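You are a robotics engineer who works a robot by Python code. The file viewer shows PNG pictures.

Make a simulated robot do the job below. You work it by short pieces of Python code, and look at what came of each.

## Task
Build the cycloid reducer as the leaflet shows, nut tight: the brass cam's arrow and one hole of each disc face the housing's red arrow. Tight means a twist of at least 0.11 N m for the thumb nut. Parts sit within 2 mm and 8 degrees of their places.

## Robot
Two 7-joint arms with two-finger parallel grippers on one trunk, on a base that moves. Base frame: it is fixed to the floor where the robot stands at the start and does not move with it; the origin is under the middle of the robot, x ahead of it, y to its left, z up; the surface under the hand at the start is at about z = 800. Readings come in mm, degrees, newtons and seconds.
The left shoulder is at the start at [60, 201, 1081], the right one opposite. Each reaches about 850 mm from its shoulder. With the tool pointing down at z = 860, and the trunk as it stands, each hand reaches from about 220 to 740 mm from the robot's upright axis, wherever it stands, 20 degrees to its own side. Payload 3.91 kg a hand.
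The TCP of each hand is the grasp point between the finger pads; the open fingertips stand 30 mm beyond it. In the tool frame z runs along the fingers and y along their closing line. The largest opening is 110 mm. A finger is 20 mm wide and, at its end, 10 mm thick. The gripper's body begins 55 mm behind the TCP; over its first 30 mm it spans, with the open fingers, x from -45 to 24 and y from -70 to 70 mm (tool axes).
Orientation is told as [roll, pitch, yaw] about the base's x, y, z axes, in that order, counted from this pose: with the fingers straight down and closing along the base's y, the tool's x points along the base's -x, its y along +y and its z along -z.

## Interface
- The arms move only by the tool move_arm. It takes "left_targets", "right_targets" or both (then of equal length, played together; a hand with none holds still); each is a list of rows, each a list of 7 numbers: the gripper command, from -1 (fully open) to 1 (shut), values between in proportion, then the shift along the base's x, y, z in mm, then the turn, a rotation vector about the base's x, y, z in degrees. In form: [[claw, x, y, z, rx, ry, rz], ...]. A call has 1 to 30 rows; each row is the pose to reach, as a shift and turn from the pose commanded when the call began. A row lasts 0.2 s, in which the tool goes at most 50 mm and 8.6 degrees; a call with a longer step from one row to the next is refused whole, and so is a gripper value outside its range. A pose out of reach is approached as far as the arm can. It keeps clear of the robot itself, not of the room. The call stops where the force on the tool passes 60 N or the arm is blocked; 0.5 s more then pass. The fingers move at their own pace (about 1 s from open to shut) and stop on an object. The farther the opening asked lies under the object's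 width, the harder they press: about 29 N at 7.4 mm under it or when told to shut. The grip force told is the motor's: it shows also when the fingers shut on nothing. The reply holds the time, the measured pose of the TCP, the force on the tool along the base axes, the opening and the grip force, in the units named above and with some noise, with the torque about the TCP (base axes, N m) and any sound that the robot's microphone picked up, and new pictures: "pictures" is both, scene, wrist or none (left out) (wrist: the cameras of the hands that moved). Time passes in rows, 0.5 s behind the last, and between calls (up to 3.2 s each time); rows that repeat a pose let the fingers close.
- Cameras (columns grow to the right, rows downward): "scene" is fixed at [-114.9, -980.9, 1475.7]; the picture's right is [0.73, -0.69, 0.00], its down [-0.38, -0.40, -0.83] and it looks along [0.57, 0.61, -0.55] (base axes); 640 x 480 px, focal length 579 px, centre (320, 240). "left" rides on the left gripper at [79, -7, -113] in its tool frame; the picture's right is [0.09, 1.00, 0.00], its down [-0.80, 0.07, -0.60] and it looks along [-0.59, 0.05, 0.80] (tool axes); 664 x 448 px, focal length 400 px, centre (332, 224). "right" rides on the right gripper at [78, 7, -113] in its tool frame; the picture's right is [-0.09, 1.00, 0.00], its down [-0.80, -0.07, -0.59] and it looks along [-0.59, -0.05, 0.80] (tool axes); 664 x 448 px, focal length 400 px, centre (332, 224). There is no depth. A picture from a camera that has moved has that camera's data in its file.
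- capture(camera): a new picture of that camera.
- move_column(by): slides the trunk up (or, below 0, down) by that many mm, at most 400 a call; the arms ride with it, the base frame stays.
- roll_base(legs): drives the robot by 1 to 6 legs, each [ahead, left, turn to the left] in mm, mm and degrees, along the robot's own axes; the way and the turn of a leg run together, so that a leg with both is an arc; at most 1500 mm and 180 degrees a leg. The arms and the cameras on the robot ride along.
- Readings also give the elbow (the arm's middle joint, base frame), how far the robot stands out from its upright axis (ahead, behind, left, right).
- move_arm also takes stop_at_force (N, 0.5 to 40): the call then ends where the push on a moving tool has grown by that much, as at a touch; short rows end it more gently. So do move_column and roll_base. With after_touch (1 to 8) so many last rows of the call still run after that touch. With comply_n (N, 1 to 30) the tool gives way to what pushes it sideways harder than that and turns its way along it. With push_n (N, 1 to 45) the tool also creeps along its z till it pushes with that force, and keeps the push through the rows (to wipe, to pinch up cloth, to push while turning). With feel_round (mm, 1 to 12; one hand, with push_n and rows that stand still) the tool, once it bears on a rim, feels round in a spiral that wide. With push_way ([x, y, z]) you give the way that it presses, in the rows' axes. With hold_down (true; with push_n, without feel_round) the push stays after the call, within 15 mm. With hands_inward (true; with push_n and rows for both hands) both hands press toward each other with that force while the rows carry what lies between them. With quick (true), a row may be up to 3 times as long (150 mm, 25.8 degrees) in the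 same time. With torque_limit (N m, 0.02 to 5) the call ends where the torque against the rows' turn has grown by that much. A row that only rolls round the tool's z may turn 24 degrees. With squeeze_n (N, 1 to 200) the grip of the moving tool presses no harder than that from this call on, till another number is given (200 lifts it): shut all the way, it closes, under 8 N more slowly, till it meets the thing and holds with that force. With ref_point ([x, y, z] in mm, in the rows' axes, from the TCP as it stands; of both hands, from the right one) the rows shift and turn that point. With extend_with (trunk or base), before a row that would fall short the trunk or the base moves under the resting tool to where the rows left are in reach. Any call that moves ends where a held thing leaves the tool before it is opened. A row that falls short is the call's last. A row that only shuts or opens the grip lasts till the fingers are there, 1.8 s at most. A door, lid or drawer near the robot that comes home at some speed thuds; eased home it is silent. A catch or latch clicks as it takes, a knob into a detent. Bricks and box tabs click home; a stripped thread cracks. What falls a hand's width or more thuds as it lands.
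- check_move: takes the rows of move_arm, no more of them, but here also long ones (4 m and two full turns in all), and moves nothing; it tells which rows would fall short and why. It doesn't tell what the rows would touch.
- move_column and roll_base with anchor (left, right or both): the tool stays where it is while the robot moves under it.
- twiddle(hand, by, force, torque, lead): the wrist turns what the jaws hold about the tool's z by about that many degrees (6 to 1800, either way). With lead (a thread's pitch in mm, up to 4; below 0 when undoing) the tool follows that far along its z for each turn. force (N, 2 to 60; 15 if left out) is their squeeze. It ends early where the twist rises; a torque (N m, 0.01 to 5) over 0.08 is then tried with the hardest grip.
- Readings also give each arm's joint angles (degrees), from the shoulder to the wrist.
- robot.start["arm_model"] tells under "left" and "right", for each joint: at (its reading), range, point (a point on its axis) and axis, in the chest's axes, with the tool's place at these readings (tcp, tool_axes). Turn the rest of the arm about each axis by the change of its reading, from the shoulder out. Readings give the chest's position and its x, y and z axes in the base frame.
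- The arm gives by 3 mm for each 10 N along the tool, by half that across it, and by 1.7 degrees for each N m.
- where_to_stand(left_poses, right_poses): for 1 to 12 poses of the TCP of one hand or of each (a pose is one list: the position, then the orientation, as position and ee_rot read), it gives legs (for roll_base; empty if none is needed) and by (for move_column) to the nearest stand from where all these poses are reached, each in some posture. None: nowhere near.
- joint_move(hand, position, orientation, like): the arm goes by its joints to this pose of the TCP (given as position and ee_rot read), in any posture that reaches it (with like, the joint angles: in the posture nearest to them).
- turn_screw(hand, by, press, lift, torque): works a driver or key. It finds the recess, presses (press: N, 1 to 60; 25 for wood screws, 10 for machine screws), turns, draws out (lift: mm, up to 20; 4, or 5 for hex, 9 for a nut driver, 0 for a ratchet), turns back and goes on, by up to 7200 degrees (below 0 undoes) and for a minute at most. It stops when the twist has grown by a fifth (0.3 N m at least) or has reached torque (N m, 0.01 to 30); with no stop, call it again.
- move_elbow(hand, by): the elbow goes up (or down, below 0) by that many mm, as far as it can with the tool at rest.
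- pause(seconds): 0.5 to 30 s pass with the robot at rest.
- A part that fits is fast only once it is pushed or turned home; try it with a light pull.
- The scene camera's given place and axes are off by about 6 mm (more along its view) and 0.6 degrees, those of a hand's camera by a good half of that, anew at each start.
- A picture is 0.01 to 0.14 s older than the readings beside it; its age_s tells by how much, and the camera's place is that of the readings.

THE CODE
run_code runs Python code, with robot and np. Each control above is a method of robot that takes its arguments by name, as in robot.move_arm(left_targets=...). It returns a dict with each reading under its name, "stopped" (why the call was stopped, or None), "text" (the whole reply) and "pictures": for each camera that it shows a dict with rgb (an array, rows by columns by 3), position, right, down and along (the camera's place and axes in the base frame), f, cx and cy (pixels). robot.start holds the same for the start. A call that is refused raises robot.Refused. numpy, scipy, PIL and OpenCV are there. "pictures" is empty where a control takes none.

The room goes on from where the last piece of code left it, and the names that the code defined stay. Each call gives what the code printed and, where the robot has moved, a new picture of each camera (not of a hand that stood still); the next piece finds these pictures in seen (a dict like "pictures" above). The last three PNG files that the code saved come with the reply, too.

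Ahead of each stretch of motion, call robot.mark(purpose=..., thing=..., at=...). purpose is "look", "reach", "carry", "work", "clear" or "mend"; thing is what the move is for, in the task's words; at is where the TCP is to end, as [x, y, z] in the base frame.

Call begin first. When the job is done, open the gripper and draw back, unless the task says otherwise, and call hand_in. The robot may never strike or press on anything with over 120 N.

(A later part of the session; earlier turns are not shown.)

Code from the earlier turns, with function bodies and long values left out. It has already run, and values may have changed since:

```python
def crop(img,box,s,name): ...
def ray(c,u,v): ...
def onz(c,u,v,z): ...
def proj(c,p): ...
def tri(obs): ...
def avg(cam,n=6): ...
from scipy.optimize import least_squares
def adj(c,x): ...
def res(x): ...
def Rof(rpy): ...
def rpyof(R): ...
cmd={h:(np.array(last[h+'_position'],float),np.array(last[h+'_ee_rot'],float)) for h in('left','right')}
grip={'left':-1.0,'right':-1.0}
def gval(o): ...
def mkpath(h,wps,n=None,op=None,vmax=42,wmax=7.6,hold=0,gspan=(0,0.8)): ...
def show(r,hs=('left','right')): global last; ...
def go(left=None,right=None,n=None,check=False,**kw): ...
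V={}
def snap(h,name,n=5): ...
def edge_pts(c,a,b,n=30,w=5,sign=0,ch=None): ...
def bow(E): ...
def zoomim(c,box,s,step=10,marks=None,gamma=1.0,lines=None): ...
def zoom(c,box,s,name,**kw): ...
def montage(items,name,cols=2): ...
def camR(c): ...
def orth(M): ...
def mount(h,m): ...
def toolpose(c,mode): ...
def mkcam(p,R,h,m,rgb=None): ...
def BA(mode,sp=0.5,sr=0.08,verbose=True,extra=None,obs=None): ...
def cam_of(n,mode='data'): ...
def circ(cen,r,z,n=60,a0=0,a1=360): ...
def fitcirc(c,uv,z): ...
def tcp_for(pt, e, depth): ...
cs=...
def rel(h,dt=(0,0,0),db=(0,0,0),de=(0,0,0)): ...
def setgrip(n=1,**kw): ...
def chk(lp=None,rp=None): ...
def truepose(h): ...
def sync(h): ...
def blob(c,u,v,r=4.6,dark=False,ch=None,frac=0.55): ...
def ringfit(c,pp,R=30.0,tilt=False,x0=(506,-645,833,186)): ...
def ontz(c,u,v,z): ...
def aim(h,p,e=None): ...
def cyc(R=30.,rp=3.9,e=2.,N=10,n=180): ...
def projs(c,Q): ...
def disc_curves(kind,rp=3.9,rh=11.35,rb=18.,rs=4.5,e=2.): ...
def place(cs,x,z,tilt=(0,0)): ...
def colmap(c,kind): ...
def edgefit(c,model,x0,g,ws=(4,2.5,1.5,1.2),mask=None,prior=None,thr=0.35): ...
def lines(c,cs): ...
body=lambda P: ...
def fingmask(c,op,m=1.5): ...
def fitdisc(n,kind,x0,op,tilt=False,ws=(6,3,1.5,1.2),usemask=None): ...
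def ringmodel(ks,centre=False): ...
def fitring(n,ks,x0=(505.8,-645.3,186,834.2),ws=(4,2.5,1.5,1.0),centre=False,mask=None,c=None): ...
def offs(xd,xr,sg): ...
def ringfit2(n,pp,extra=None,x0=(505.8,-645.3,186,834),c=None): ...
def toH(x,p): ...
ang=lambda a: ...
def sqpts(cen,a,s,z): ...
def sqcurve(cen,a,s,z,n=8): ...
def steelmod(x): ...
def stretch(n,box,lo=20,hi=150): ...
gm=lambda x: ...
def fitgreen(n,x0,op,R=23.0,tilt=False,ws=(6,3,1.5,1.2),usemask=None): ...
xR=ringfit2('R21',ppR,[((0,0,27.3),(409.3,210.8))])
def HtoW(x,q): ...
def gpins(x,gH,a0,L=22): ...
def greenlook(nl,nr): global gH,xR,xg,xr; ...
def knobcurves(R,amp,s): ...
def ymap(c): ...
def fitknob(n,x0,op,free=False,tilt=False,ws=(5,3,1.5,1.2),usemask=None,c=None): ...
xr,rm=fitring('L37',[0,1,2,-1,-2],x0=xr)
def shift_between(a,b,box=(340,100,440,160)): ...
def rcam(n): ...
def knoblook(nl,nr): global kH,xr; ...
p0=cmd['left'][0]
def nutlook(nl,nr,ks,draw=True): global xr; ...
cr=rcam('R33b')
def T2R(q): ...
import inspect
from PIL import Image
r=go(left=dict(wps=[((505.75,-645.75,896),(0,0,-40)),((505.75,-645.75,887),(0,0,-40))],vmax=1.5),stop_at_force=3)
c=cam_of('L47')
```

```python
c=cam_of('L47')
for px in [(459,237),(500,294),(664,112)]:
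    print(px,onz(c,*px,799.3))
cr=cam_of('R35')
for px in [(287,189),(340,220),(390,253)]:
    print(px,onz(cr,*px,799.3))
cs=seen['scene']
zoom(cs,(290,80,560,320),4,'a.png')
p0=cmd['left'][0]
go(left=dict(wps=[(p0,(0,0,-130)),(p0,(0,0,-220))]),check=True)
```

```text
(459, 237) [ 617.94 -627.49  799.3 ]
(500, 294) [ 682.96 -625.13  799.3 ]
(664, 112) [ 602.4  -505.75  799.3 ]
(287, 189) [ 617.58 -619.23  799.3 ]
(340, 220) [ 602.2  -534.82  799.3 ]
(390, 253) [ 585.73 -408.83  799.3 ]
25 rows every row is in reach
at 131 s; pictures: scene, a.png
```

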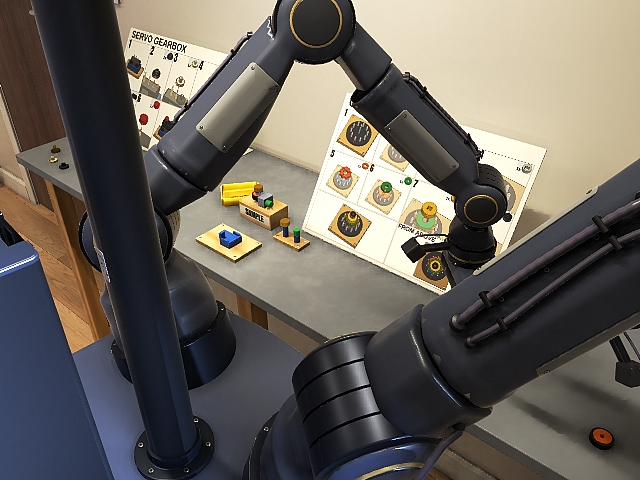

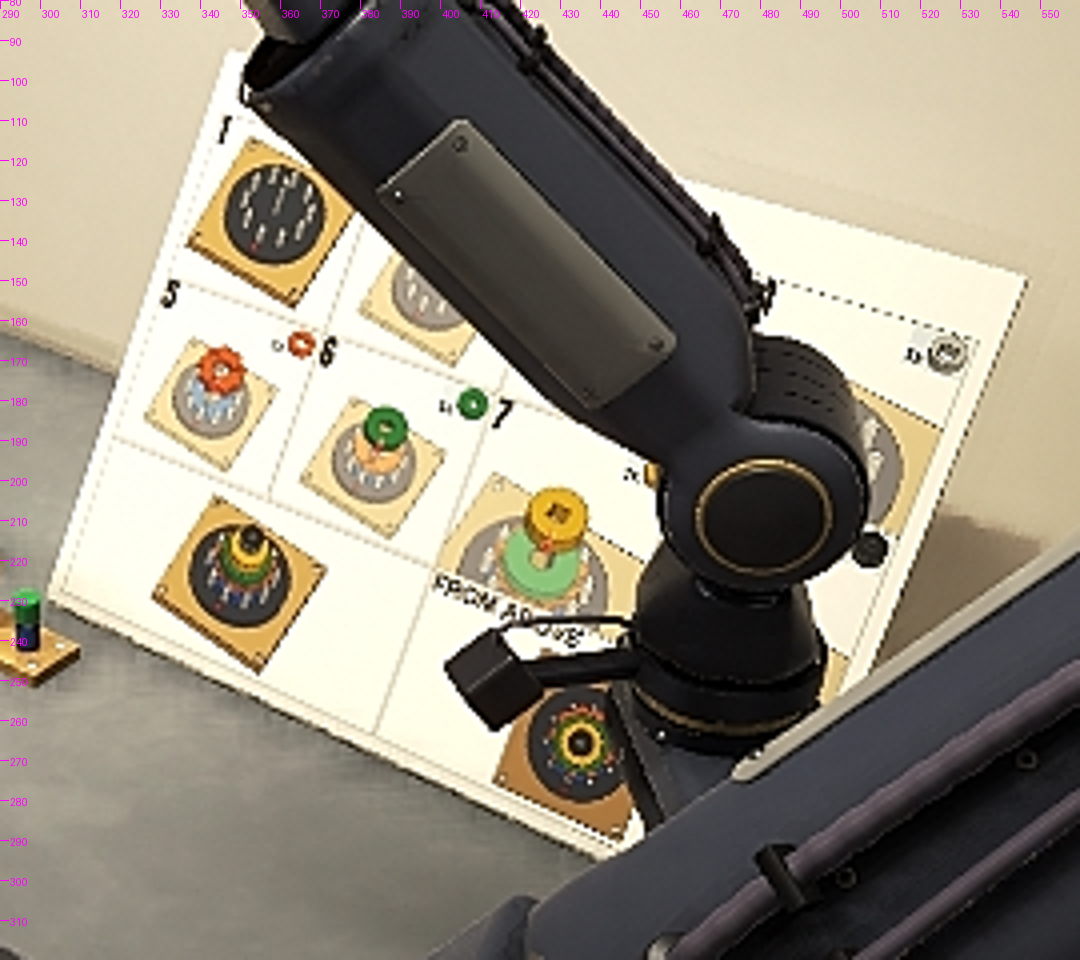

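```python
robot.mark(purpose="work",thing="black thumb nut",at=[505.7,-645.4,888.5])
angs=np.cumsum([6,12,15,15,15,15,15,15,15,15,14,12,6])
rows=[[1.0,0,0,0,0,0,-float(a)] for a in angs]
print(angs[-1])
r=robot.move_arm(left_targets=rows,push_n=3,torque_limit=0.08,ref_point=[-0.56,0.41,0])
show(r,('left',))
e=np.array(r['left_ee_rot'],float); e[2]+=360*round((-210-e[2])/360)
cmd['left']=(np.array(r['left_position'],float),e)
snap('left','L48'); snap('right','R36')
cr=rcam('R36'); zoom(cr,(365,165,445,255),11,'a.png',gamma=.5,step=5)
zoom(cam_of('L48'),(220,10,460,240),5,'c.png',gamma=.6)
```

```text
170
t 133.6 stopped: None
left [504.1, -644.0, 888.3] [0.0, 0.1, 149.9] F [1.8, 2.0, 4.9] T [-0.01, -0.04, 0.05] open 20.4 gf 29.0 q [-12.3, 63.3, 34.1, 90.9, -56.8, 60.7, -135.4]
left joints allow a turn about the tool's z of: [40.0, -360.0] | robot x, y, heading: [73.5, -576.0, -0.2] | chest position: [77.0, -573.7, 1081.6] | stops so far: 1
L48 cam in tool [  80.94   -6.47 -113.66]
R36 cam in tool [  77.96    6.06 -112.61]
at 134 s; pictures: scene, left, a.png, c.png
```

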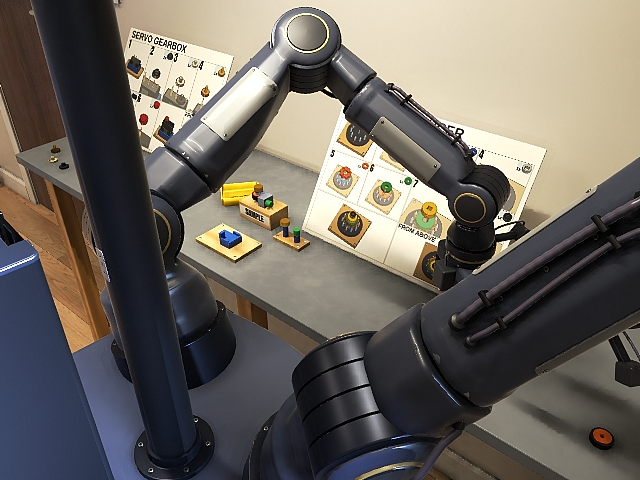

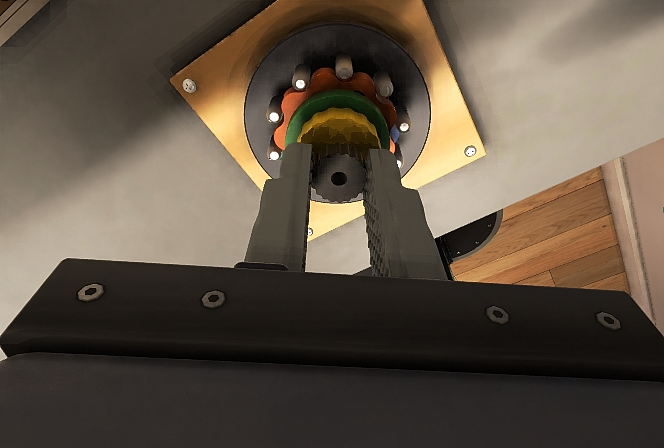

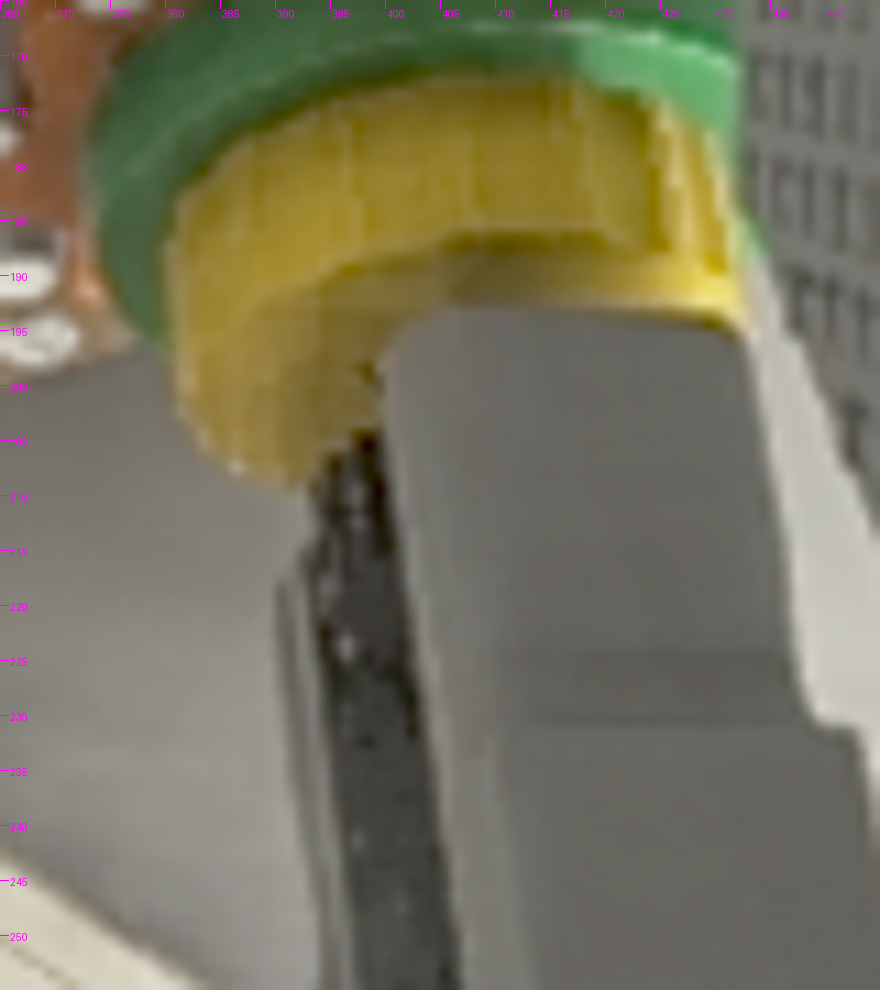

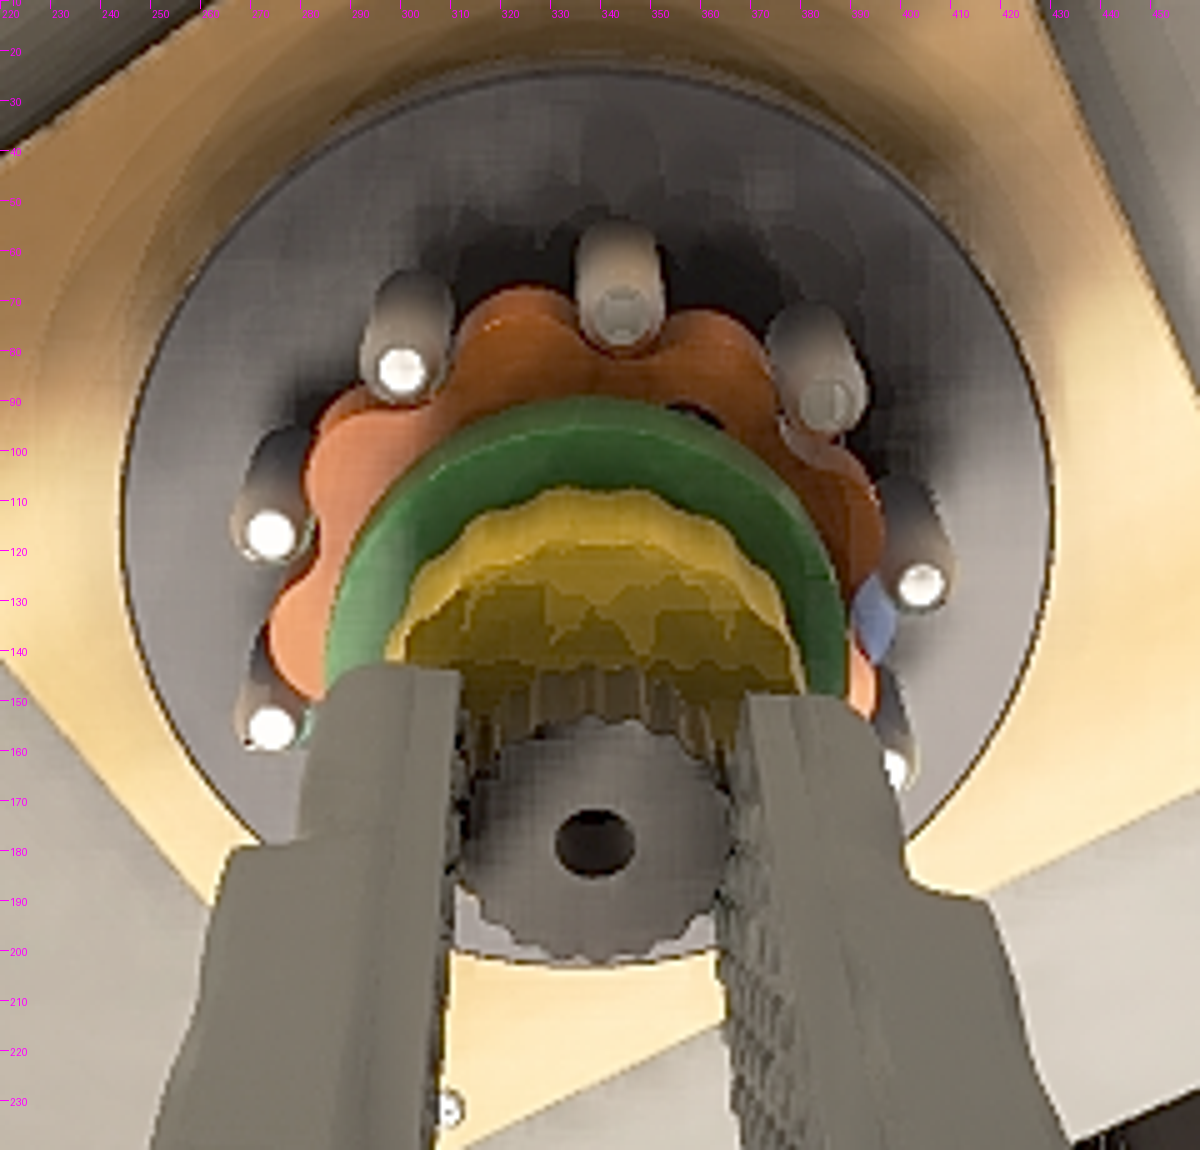

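```python
c=cam_of('L48')
for k in range(10):
    a=np.radians(186-36*k); print(k,projs(c,np.array([[xr[0]+30*np.cos(a),xr[1]+30*np.sin(a),xr[3]]])))
x,mod=fitring('L48',[3,4,5,6,7,8,9],x0=xr)
zoom(c,(220,10,460,240),5,'c.png',gamma=.6,lines=lines(c,mod(x)))
# knob unchanged?
a=V['R35']['rgb'].astype(float); b=V['R36']['rgb'].astype(float)
zoom(rcam('R35'),(370,165,440,215),14,'a.png',gamma=.7); zoom(rcam('R36'),(370,165,440,215),14,'b.png',gamma=.7)
```

```text
0 [[369.01 192.28]]
1 [[332.2  199.73]]
2 [[296.94 187.39]]
3 [[274.22 157.9 ]]
4 [[273.96 119.43]]
5 [[300.12  86.69]]
6 [[343.81  75.98]]
7 [[384.44  93.4 ]]
8 [[403.6  129.22]]
9 [[396.33 166.58]]
L48 ring [ 506.31 -645.68  185.99  834.09    1.93    1.6 ] rms 0.32 90 in tool [ 0.32  0.25 54.86]
at 134 s; pictures: c.png, a.png, b.png
```

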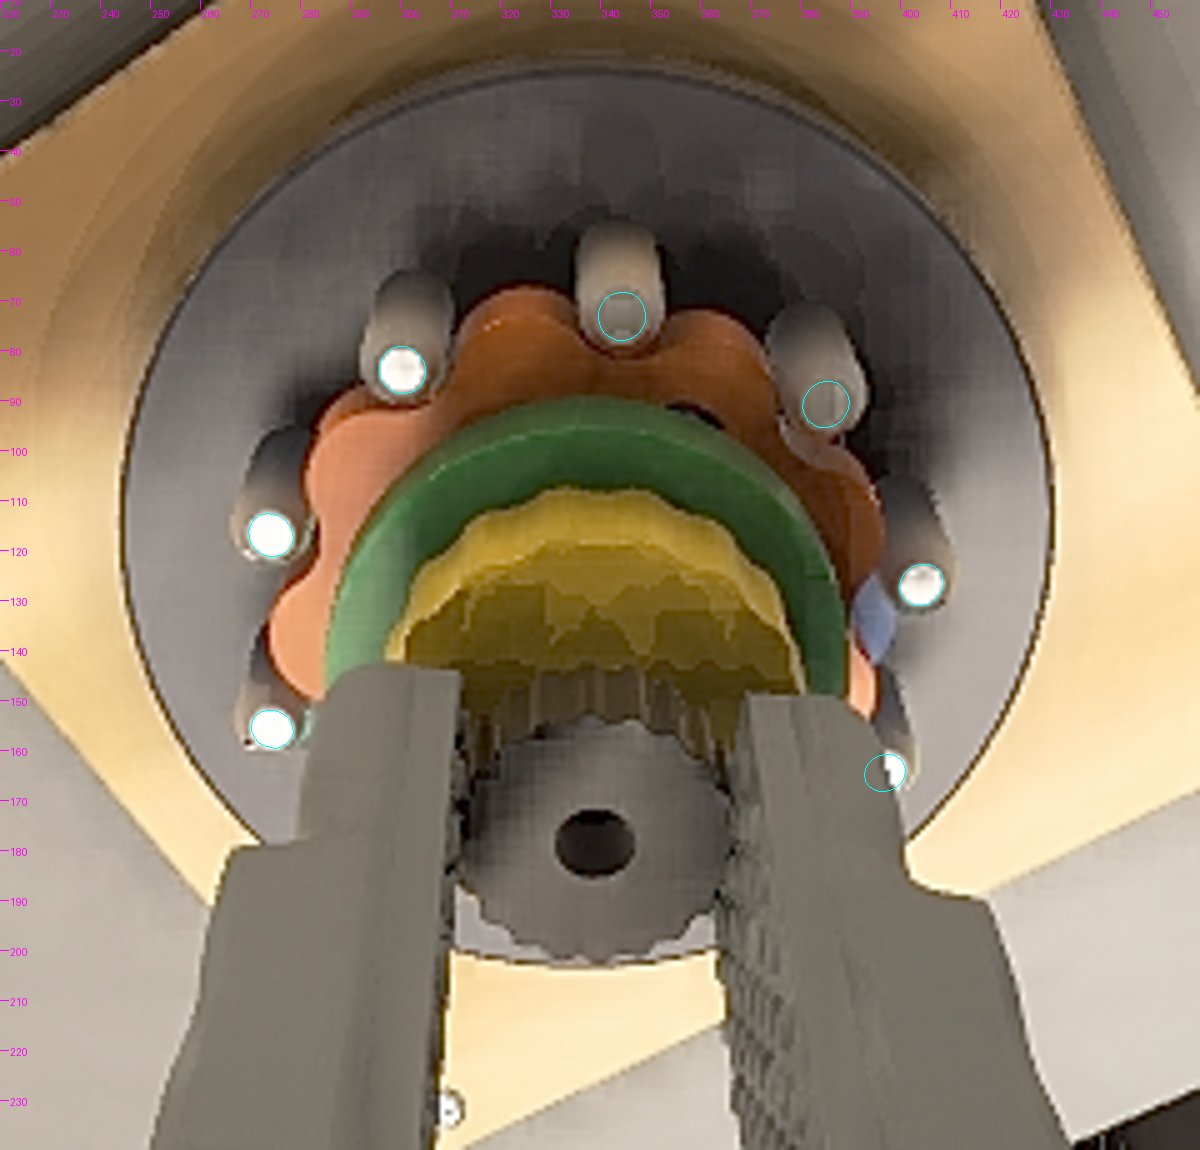

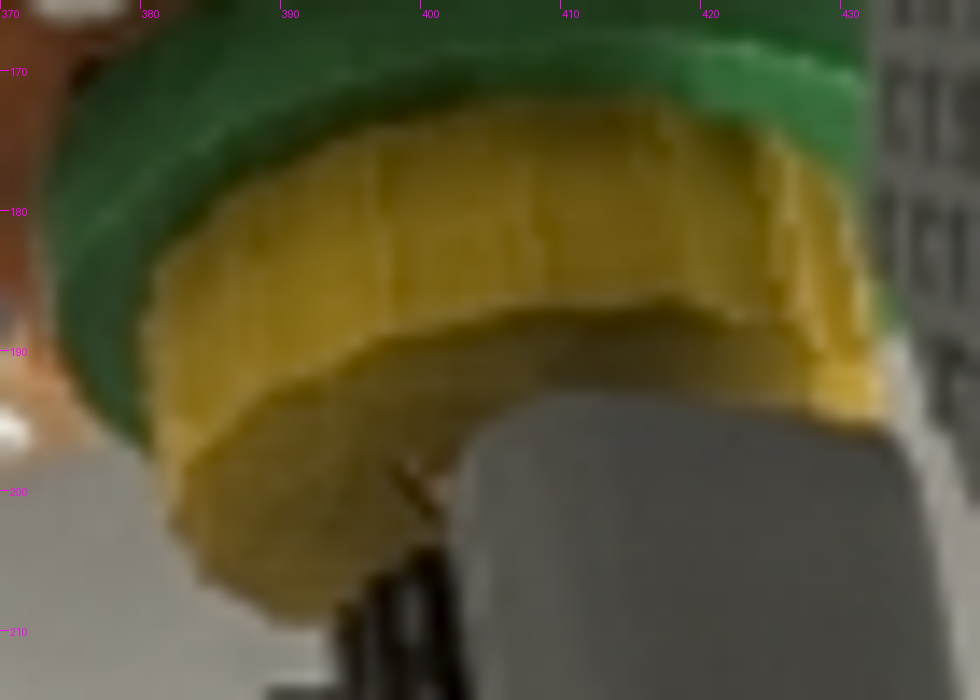

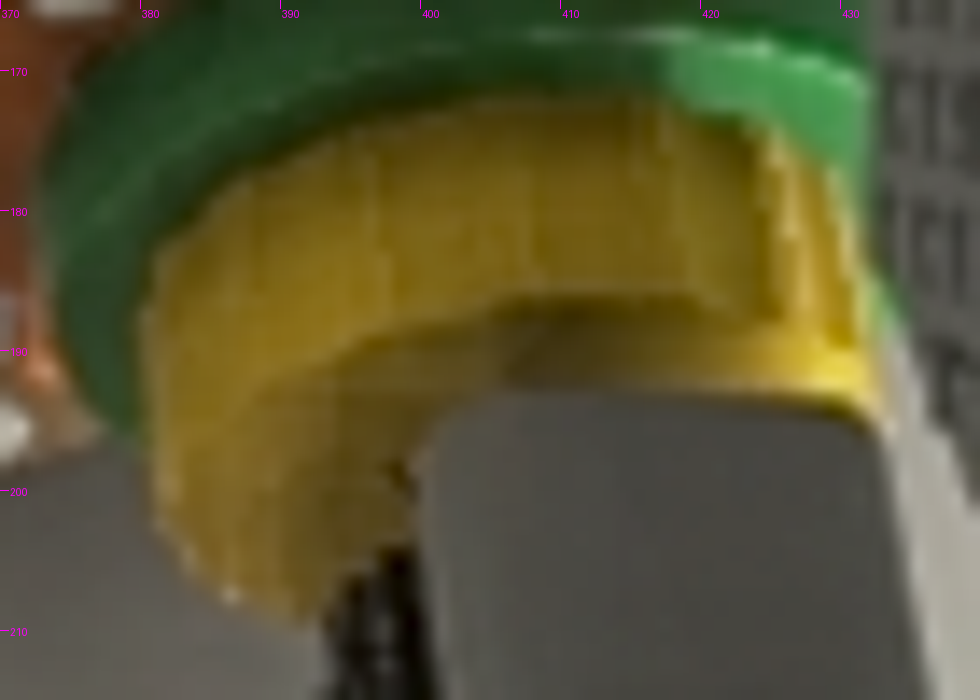

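```python
robot.mark(purpose="work",thing="black thumb nut",at=[505.7,-645.4,891])
go_=gval(30)
rows=[[go_,0,0,0,0,0,0]]
angs=np.cumsum([8,18,22,22,22,22,22,22,18,8])*(180/184)
for i,a in enumerate(angs):
    w=min(1,(i+1)/6)
    rows.append([go_,0.55*w,-0.25*w,3.2*w,0,0,float(min(a,179.5))])
r=robot.move_arm(left_targets=rows)
show(r,('left',)); grip['left']=go_
e=np.array(r['left_ee_rot'],float); cmd['left']=(np.array(r['left_position'],float),e)
snap('left','L49'); snap('right','R37')
cr=rcam('R37'); zoom(cr,(365,165,445,255),11,'a.png',gamma=.5,step=5)
c=cam_of('L49'); xr,mod=fitring('L49',[-2,-1,0,1,2,3,4],x0=xr)
zoom(c,(220,10,460,240),5,'c.png',gamma=.6,lines=lines(c,mod(xr)))
```

```text
t 137.2 stopped: None
left [504.6, -645.1, 889.9] [-0.1, -0.1, -30.2] F [-0.2, -0.7, -0.7] T [0.01, 0.04, -0.02] open 30.3 gf 0.1 q [-37.4, 57.0, -3.1, 90.7, -19.1, 45.7, 20.2]
left joints allow a turn about the tool's z of: [220.0, -210.0] | robot x, y, heading: [73.4, -576.0, -0.2] | chest position: [76.9, -574.3, 1081.6] | stops so far: 1
L49 cam in tool [  76.94   -7.03 -113.82]
R37 cam in tool [  78.04    6.02 -112.65]
L49 ring [ 506.   -645.88  186.01  834.3     1.98    1.6 ] rms 0.26 94 in tool [ 0.24  0.54 56.44]
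at 137 s; pictures: scene, left, a.png, c.png
```

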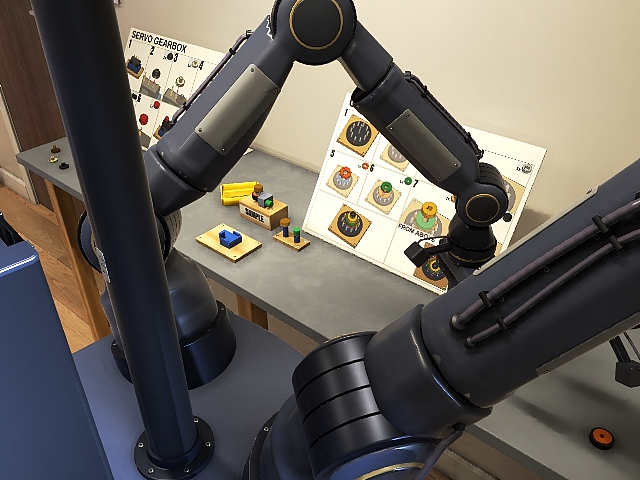

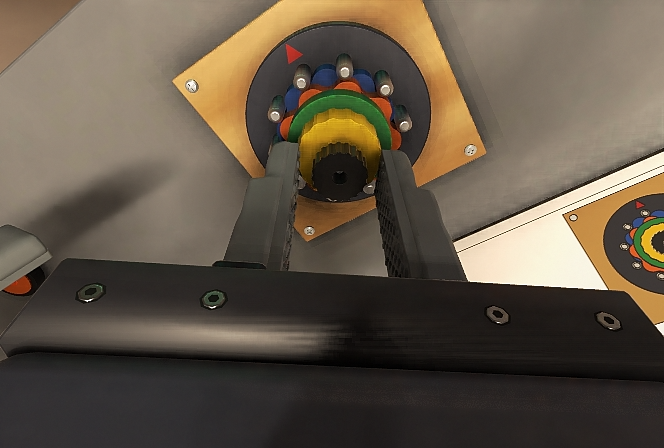

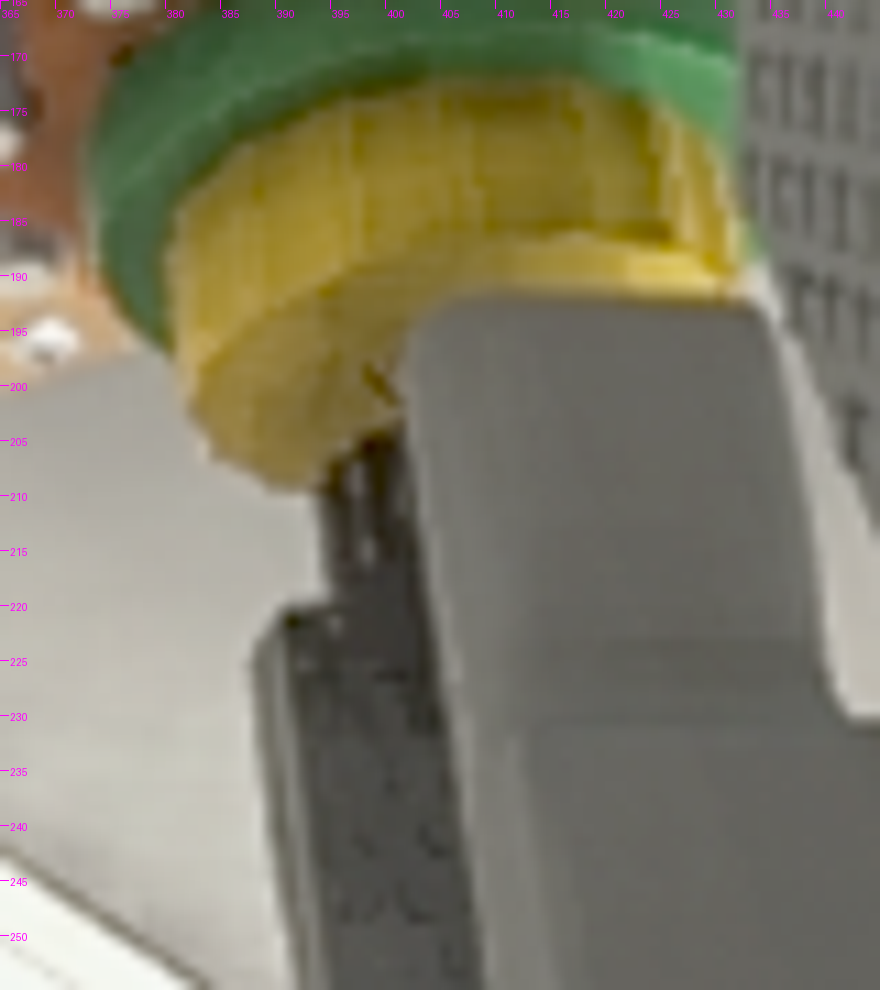

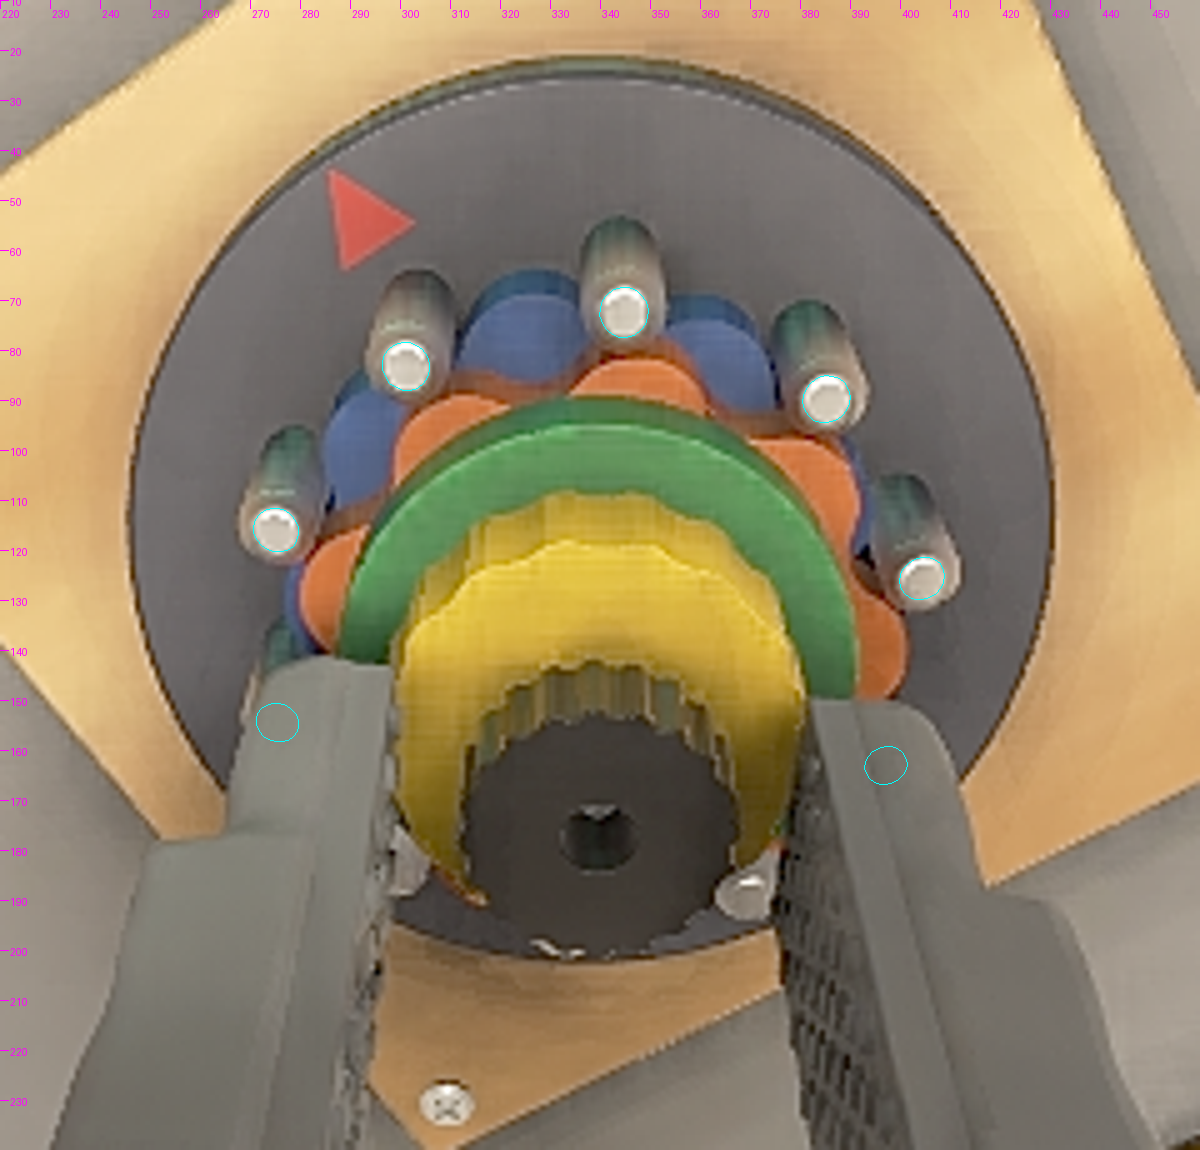

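```python
robot.mark(purpose="work",thing="black thumb nut",at=[505.7,-645.4,888])
r=robot.twiddle(hand='left',by=720,lead=1.0,force=15)
show(r,('left',))
e=np.array(r['left_ee_rot'],float); cmd['left']=(np.array(r['left_position'],float),e); grip['left']=gval(r['left_opening'])
snap('left','L50'); snap('right','R38')
cr=rcam('R38'); zoom(cr,(365,165,445,255),11,'a.png',gamma=.5,step=5)
c=cam_of('L50'); zoom(c,(220,10,460,240),5,'c.png',gamma=.6)
print({k:v for k,v in r.items() if not k.startswith(('left_','right_')) and k not in('text','pictures')})
```

```text
t 175.6 stopped: None
left [504.7, -645.0, 888.0] [-0.5, 0.5, 148.9] F [1.1, 0.7, -0.2] T [-0.02, -0.01, 0.0] open 32.6 gf 0.0 q [-14.7, 61.9, 30.5, 91.1, -54.2, 58.6, -137.5]
robot x, y, heading: [73.4, -576.0, -0.2] | chest position: [77.0, -574.1, 1081.6] | stops so far: 1 | fingers rolled: 720.0 | strokes: 5
L50 cam in tool [  79.     -7.4  -113.65]
R38 cam in tool [  78.03    6.12 -112.75]
{'stopped': None, 't': 175.6, 'trunk travel left (down, up)': [-526.0, 64.0], 'robot x, y, heading': [73.4, -576.0, -0.2], 'stands out': [525.0, 287.0, 287.0, 448.0], 'chest position': [77.0, -574.1, 1081.6], 'chest axes': [[1.0, 0.0002, -0.0021], [-0.0002, 1.0, 0.0009], [0.0021, -0.0009, 1.0]], 'stops so far': 1, 'fingers rolled': 720.0, 'strokes': 5}
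at 176 s; pictures: scene, left, a.png, c.png
```

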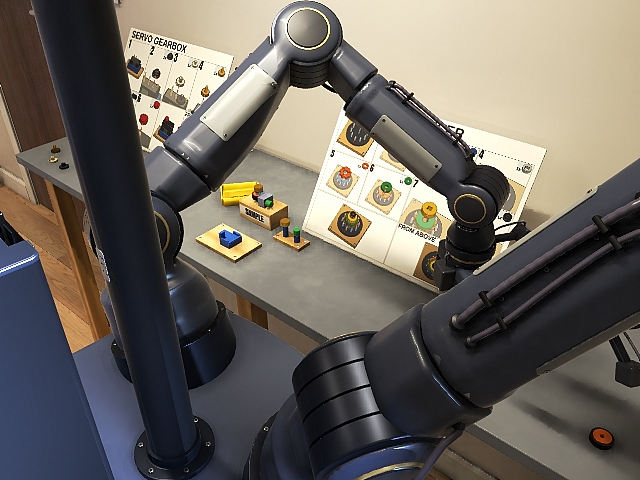

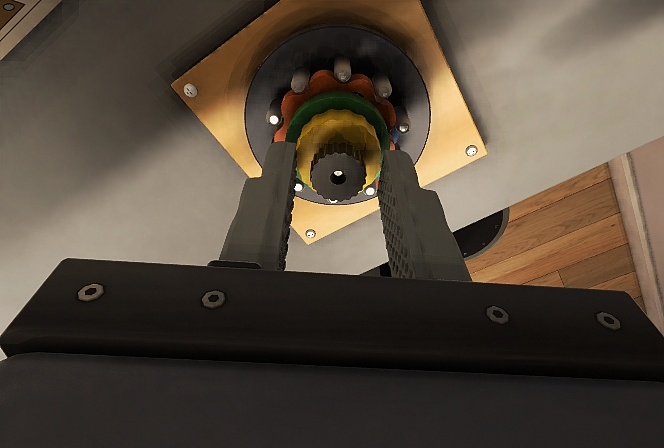

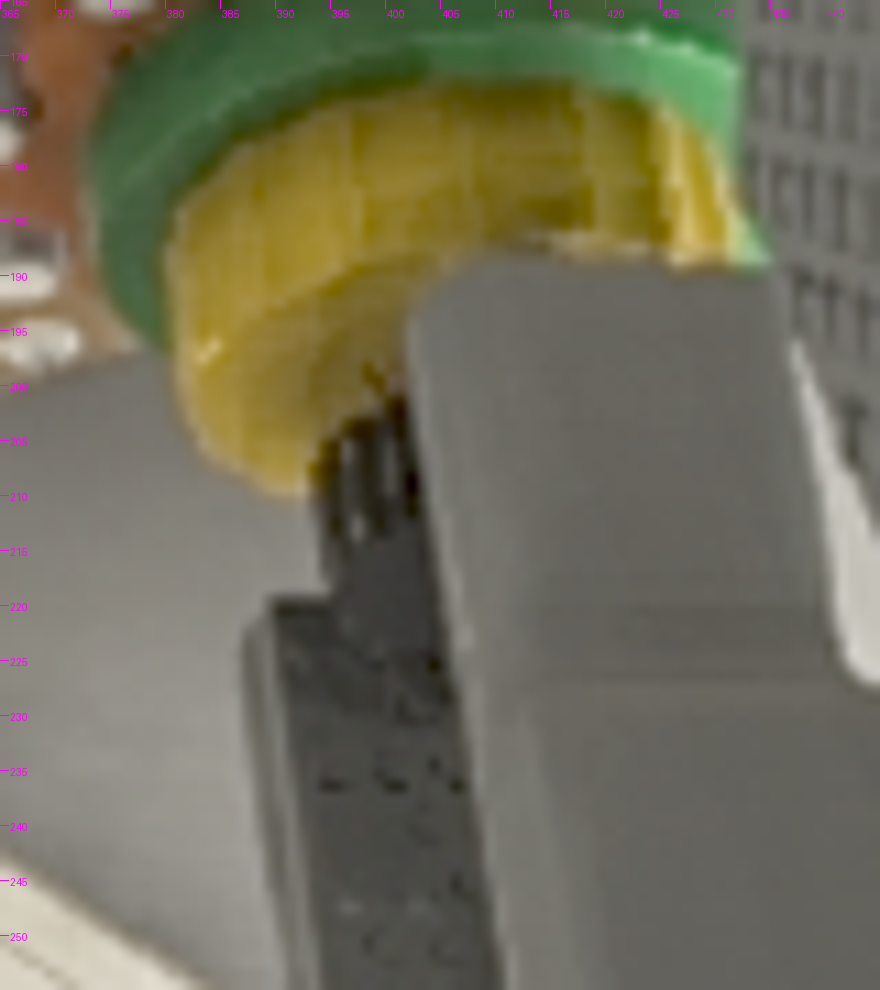

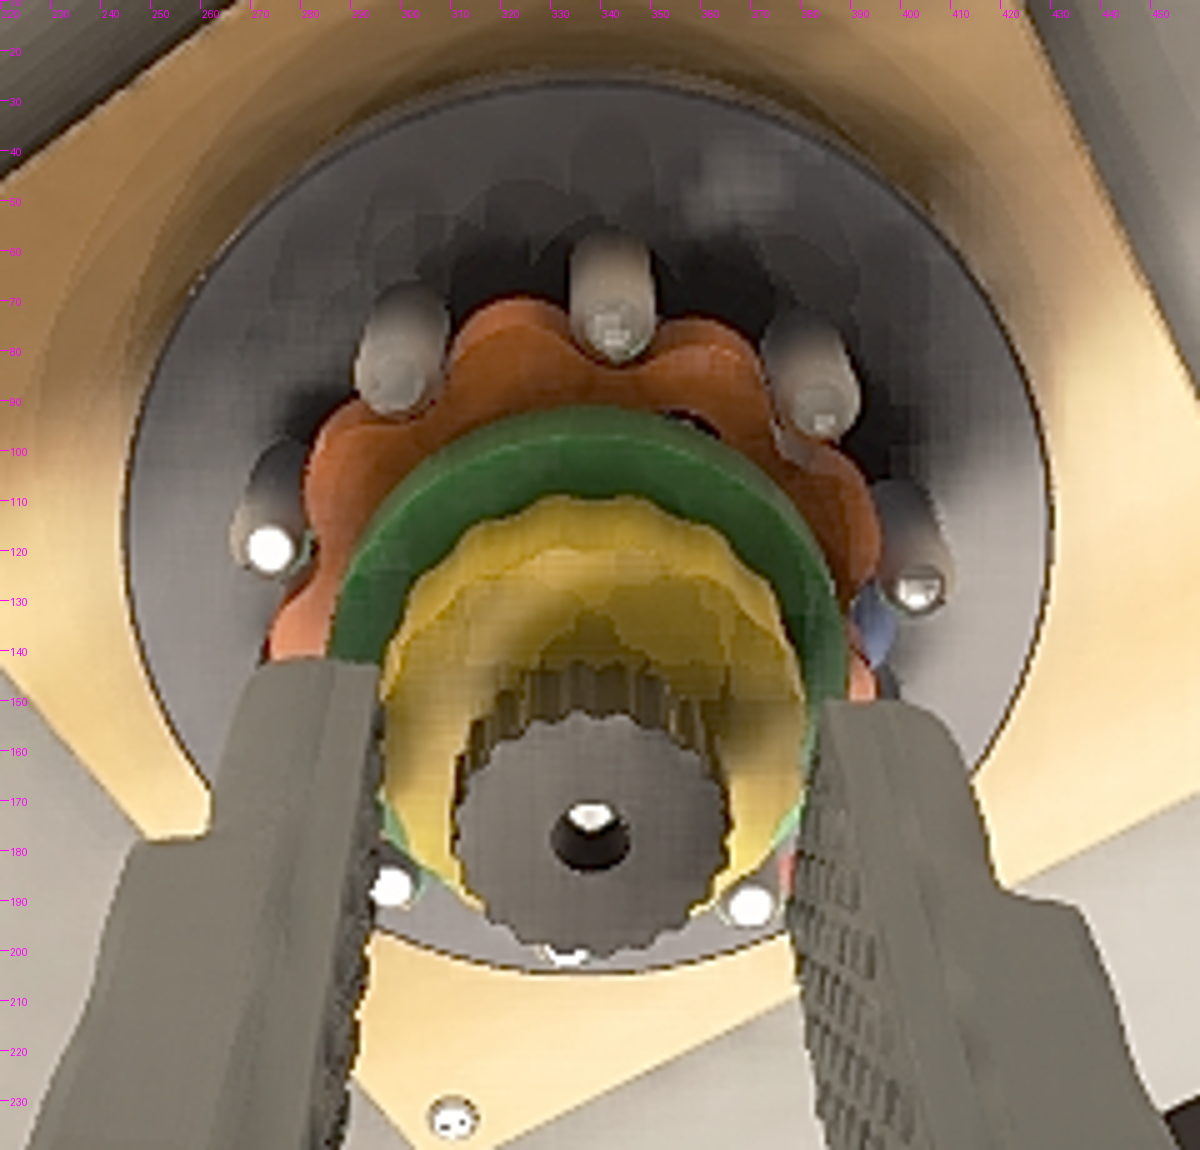

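```python
c=cam_of('L50')
x50=ringfit2('L50',{4:(273.9,119.6),2:(298.2,187.3),0:(370.0,191.2),8:(403.6,127.2),6:(343,75)})
def nutz(n,x,uv):
    c=cam_of(n)
    s=least_squares(lambda z:proj(c,np.array([x[0],x[1],x[3]+z[0]]))-uv,[33.]); print(n,'nut top over ring tops',s.x,s.fun)
nutz('L49',xr,(339.8,177.3)); nutz('L50',x50,(338.1,177.0))
ims=[]
for n in ('R35','R36','R37','R38'):
    ims.append(zoomim(rcam(n),(388,192,408,228),16,gamma=.45,step=2))
    print(n,rcam(n)['cx'],rcam(n)['cy'])
W=sum(i.width for i in ims); im=Image.new('RGB',(W,ims[0].height)); o=0
for i in ims: im.paste(i,(o,0)); o+=i.width
im.save('a.png')
cr=rcam('R38'); print(proj(cr,np.array([xR[0]-9,xR[1]-5,xR[3]+23])),proj(cr,np.array([xR[0]-9,xR[1]-5,xR[3]+24])))
```

```text
L50 ring [ 504.99 -644.56  185.93  833.38] res [ 0.1 -0.1 -0.1 -0.1  0.2 -0.   0.   0.2 -0.2 -0. ] in tool [-0.58  0.25 55.4 ]
L49 nut top over ring tops [33.6] [-0.36  0.01]
L50 nut top over ring tops [31.46] [ 0.17 -0.  ]
R35 331.7096076607704 224.06777328252792
R36 331.3204110264778 223.68342250585556
R37 331.7015399336815 224.05488163605332
R38 331.70173665881157 224.0548233166337
[419.74 199.41] [419.95 200.71]
at 176 s; pictures: a.png
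```

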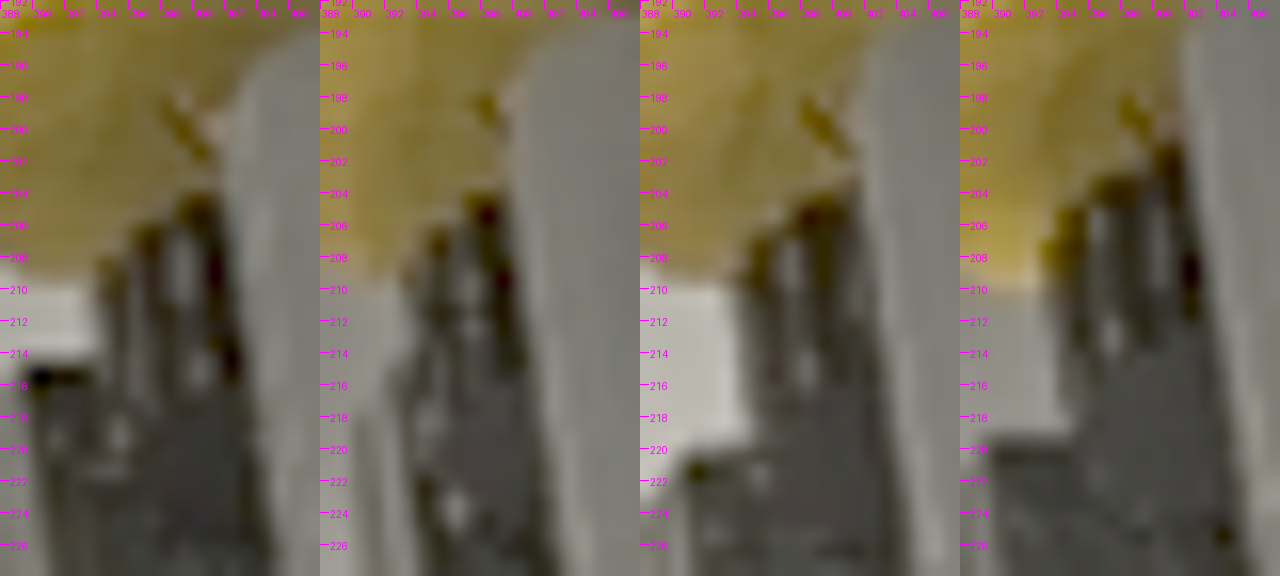

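```python
robot.mark(purpose="work",thing="black thumb nut",at=[505.7,-645.4,884])
r=robot.twiddle(hand='left',by=1800,lead=0.9,force=15,torque=0.18)
show(r,('left',))
e=np.array(r['left_ee_rot'],float); cmd['left']=(np.array(r['left_position'],float),e); grip['left']=gval(r['left_opening'])
snap('left','L51'); snap('right','R39')
cr=rcam('R39'); zoom(cr,(365,165,445,255),11,'a.png',gamma=.5,step=5)
c=cam_of('L51'); zoom(c,(220,10,460,240),5,'c.png',gamma=.6)
print({k:v for k,v in r.items() if not k.startswith(('left_','right_')) and k not in('text','pictures')})
print(r['right_position'],r['right_ee_rot'],r['right_wrist_force'])
```

```text
t 226.3 stopped: the twist at the wrist rose to the torque asked for
left [505.1, -643.9, 886.4] [0.3, 0.5, -63.7] F [-0.9, 0.0, 0.3] T [-0.02, 0.02, -0.01] open 33.6 gf 0.0 q [-35.5, 57.5, -0.3, 90.5, -23.1, 46.4, -10.3]
robot x, y, heading: [73.5, -576.0, -0.2] | chest position: [76.9, -574.3, 1081.6] | stops so far: 1 | fingers rolled: 564.0 | strokes: 6 | stopped: the twist at the wrist rose to the torque asked for
L51 cam in tool [  77.51   -7.99 -112.87]
R39 cam in tool [  78.03    6.12 -112.75]
{'stopped': 'the twist at the wrist rose to the torque asked for', 't': 226.3, 'trunk travel left (down, up)': [-525.0, 65.0], 'robot x, y, heading': [73.5, -576.0, -0.2], 'stands out': [491.0, 287.0, 297.0, 449.0], 'chest position': [76.9, -574.3, 1081.6], 'chest axes': [[1.0, 0.0002, -0.002], [-0.0002, 1.0, 0.0011], [0.002, -0.0011, 1.0]], 'stops so far': 1, 'fingers rolled': 564.0, 'strokes': 6}
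[504.8, -775.1, 919.2] [0.3, -28.4, 69.5] [-0.5, 0.2, -0.3]
at 226 s; pictures: scene, left, a.png, c.png
```

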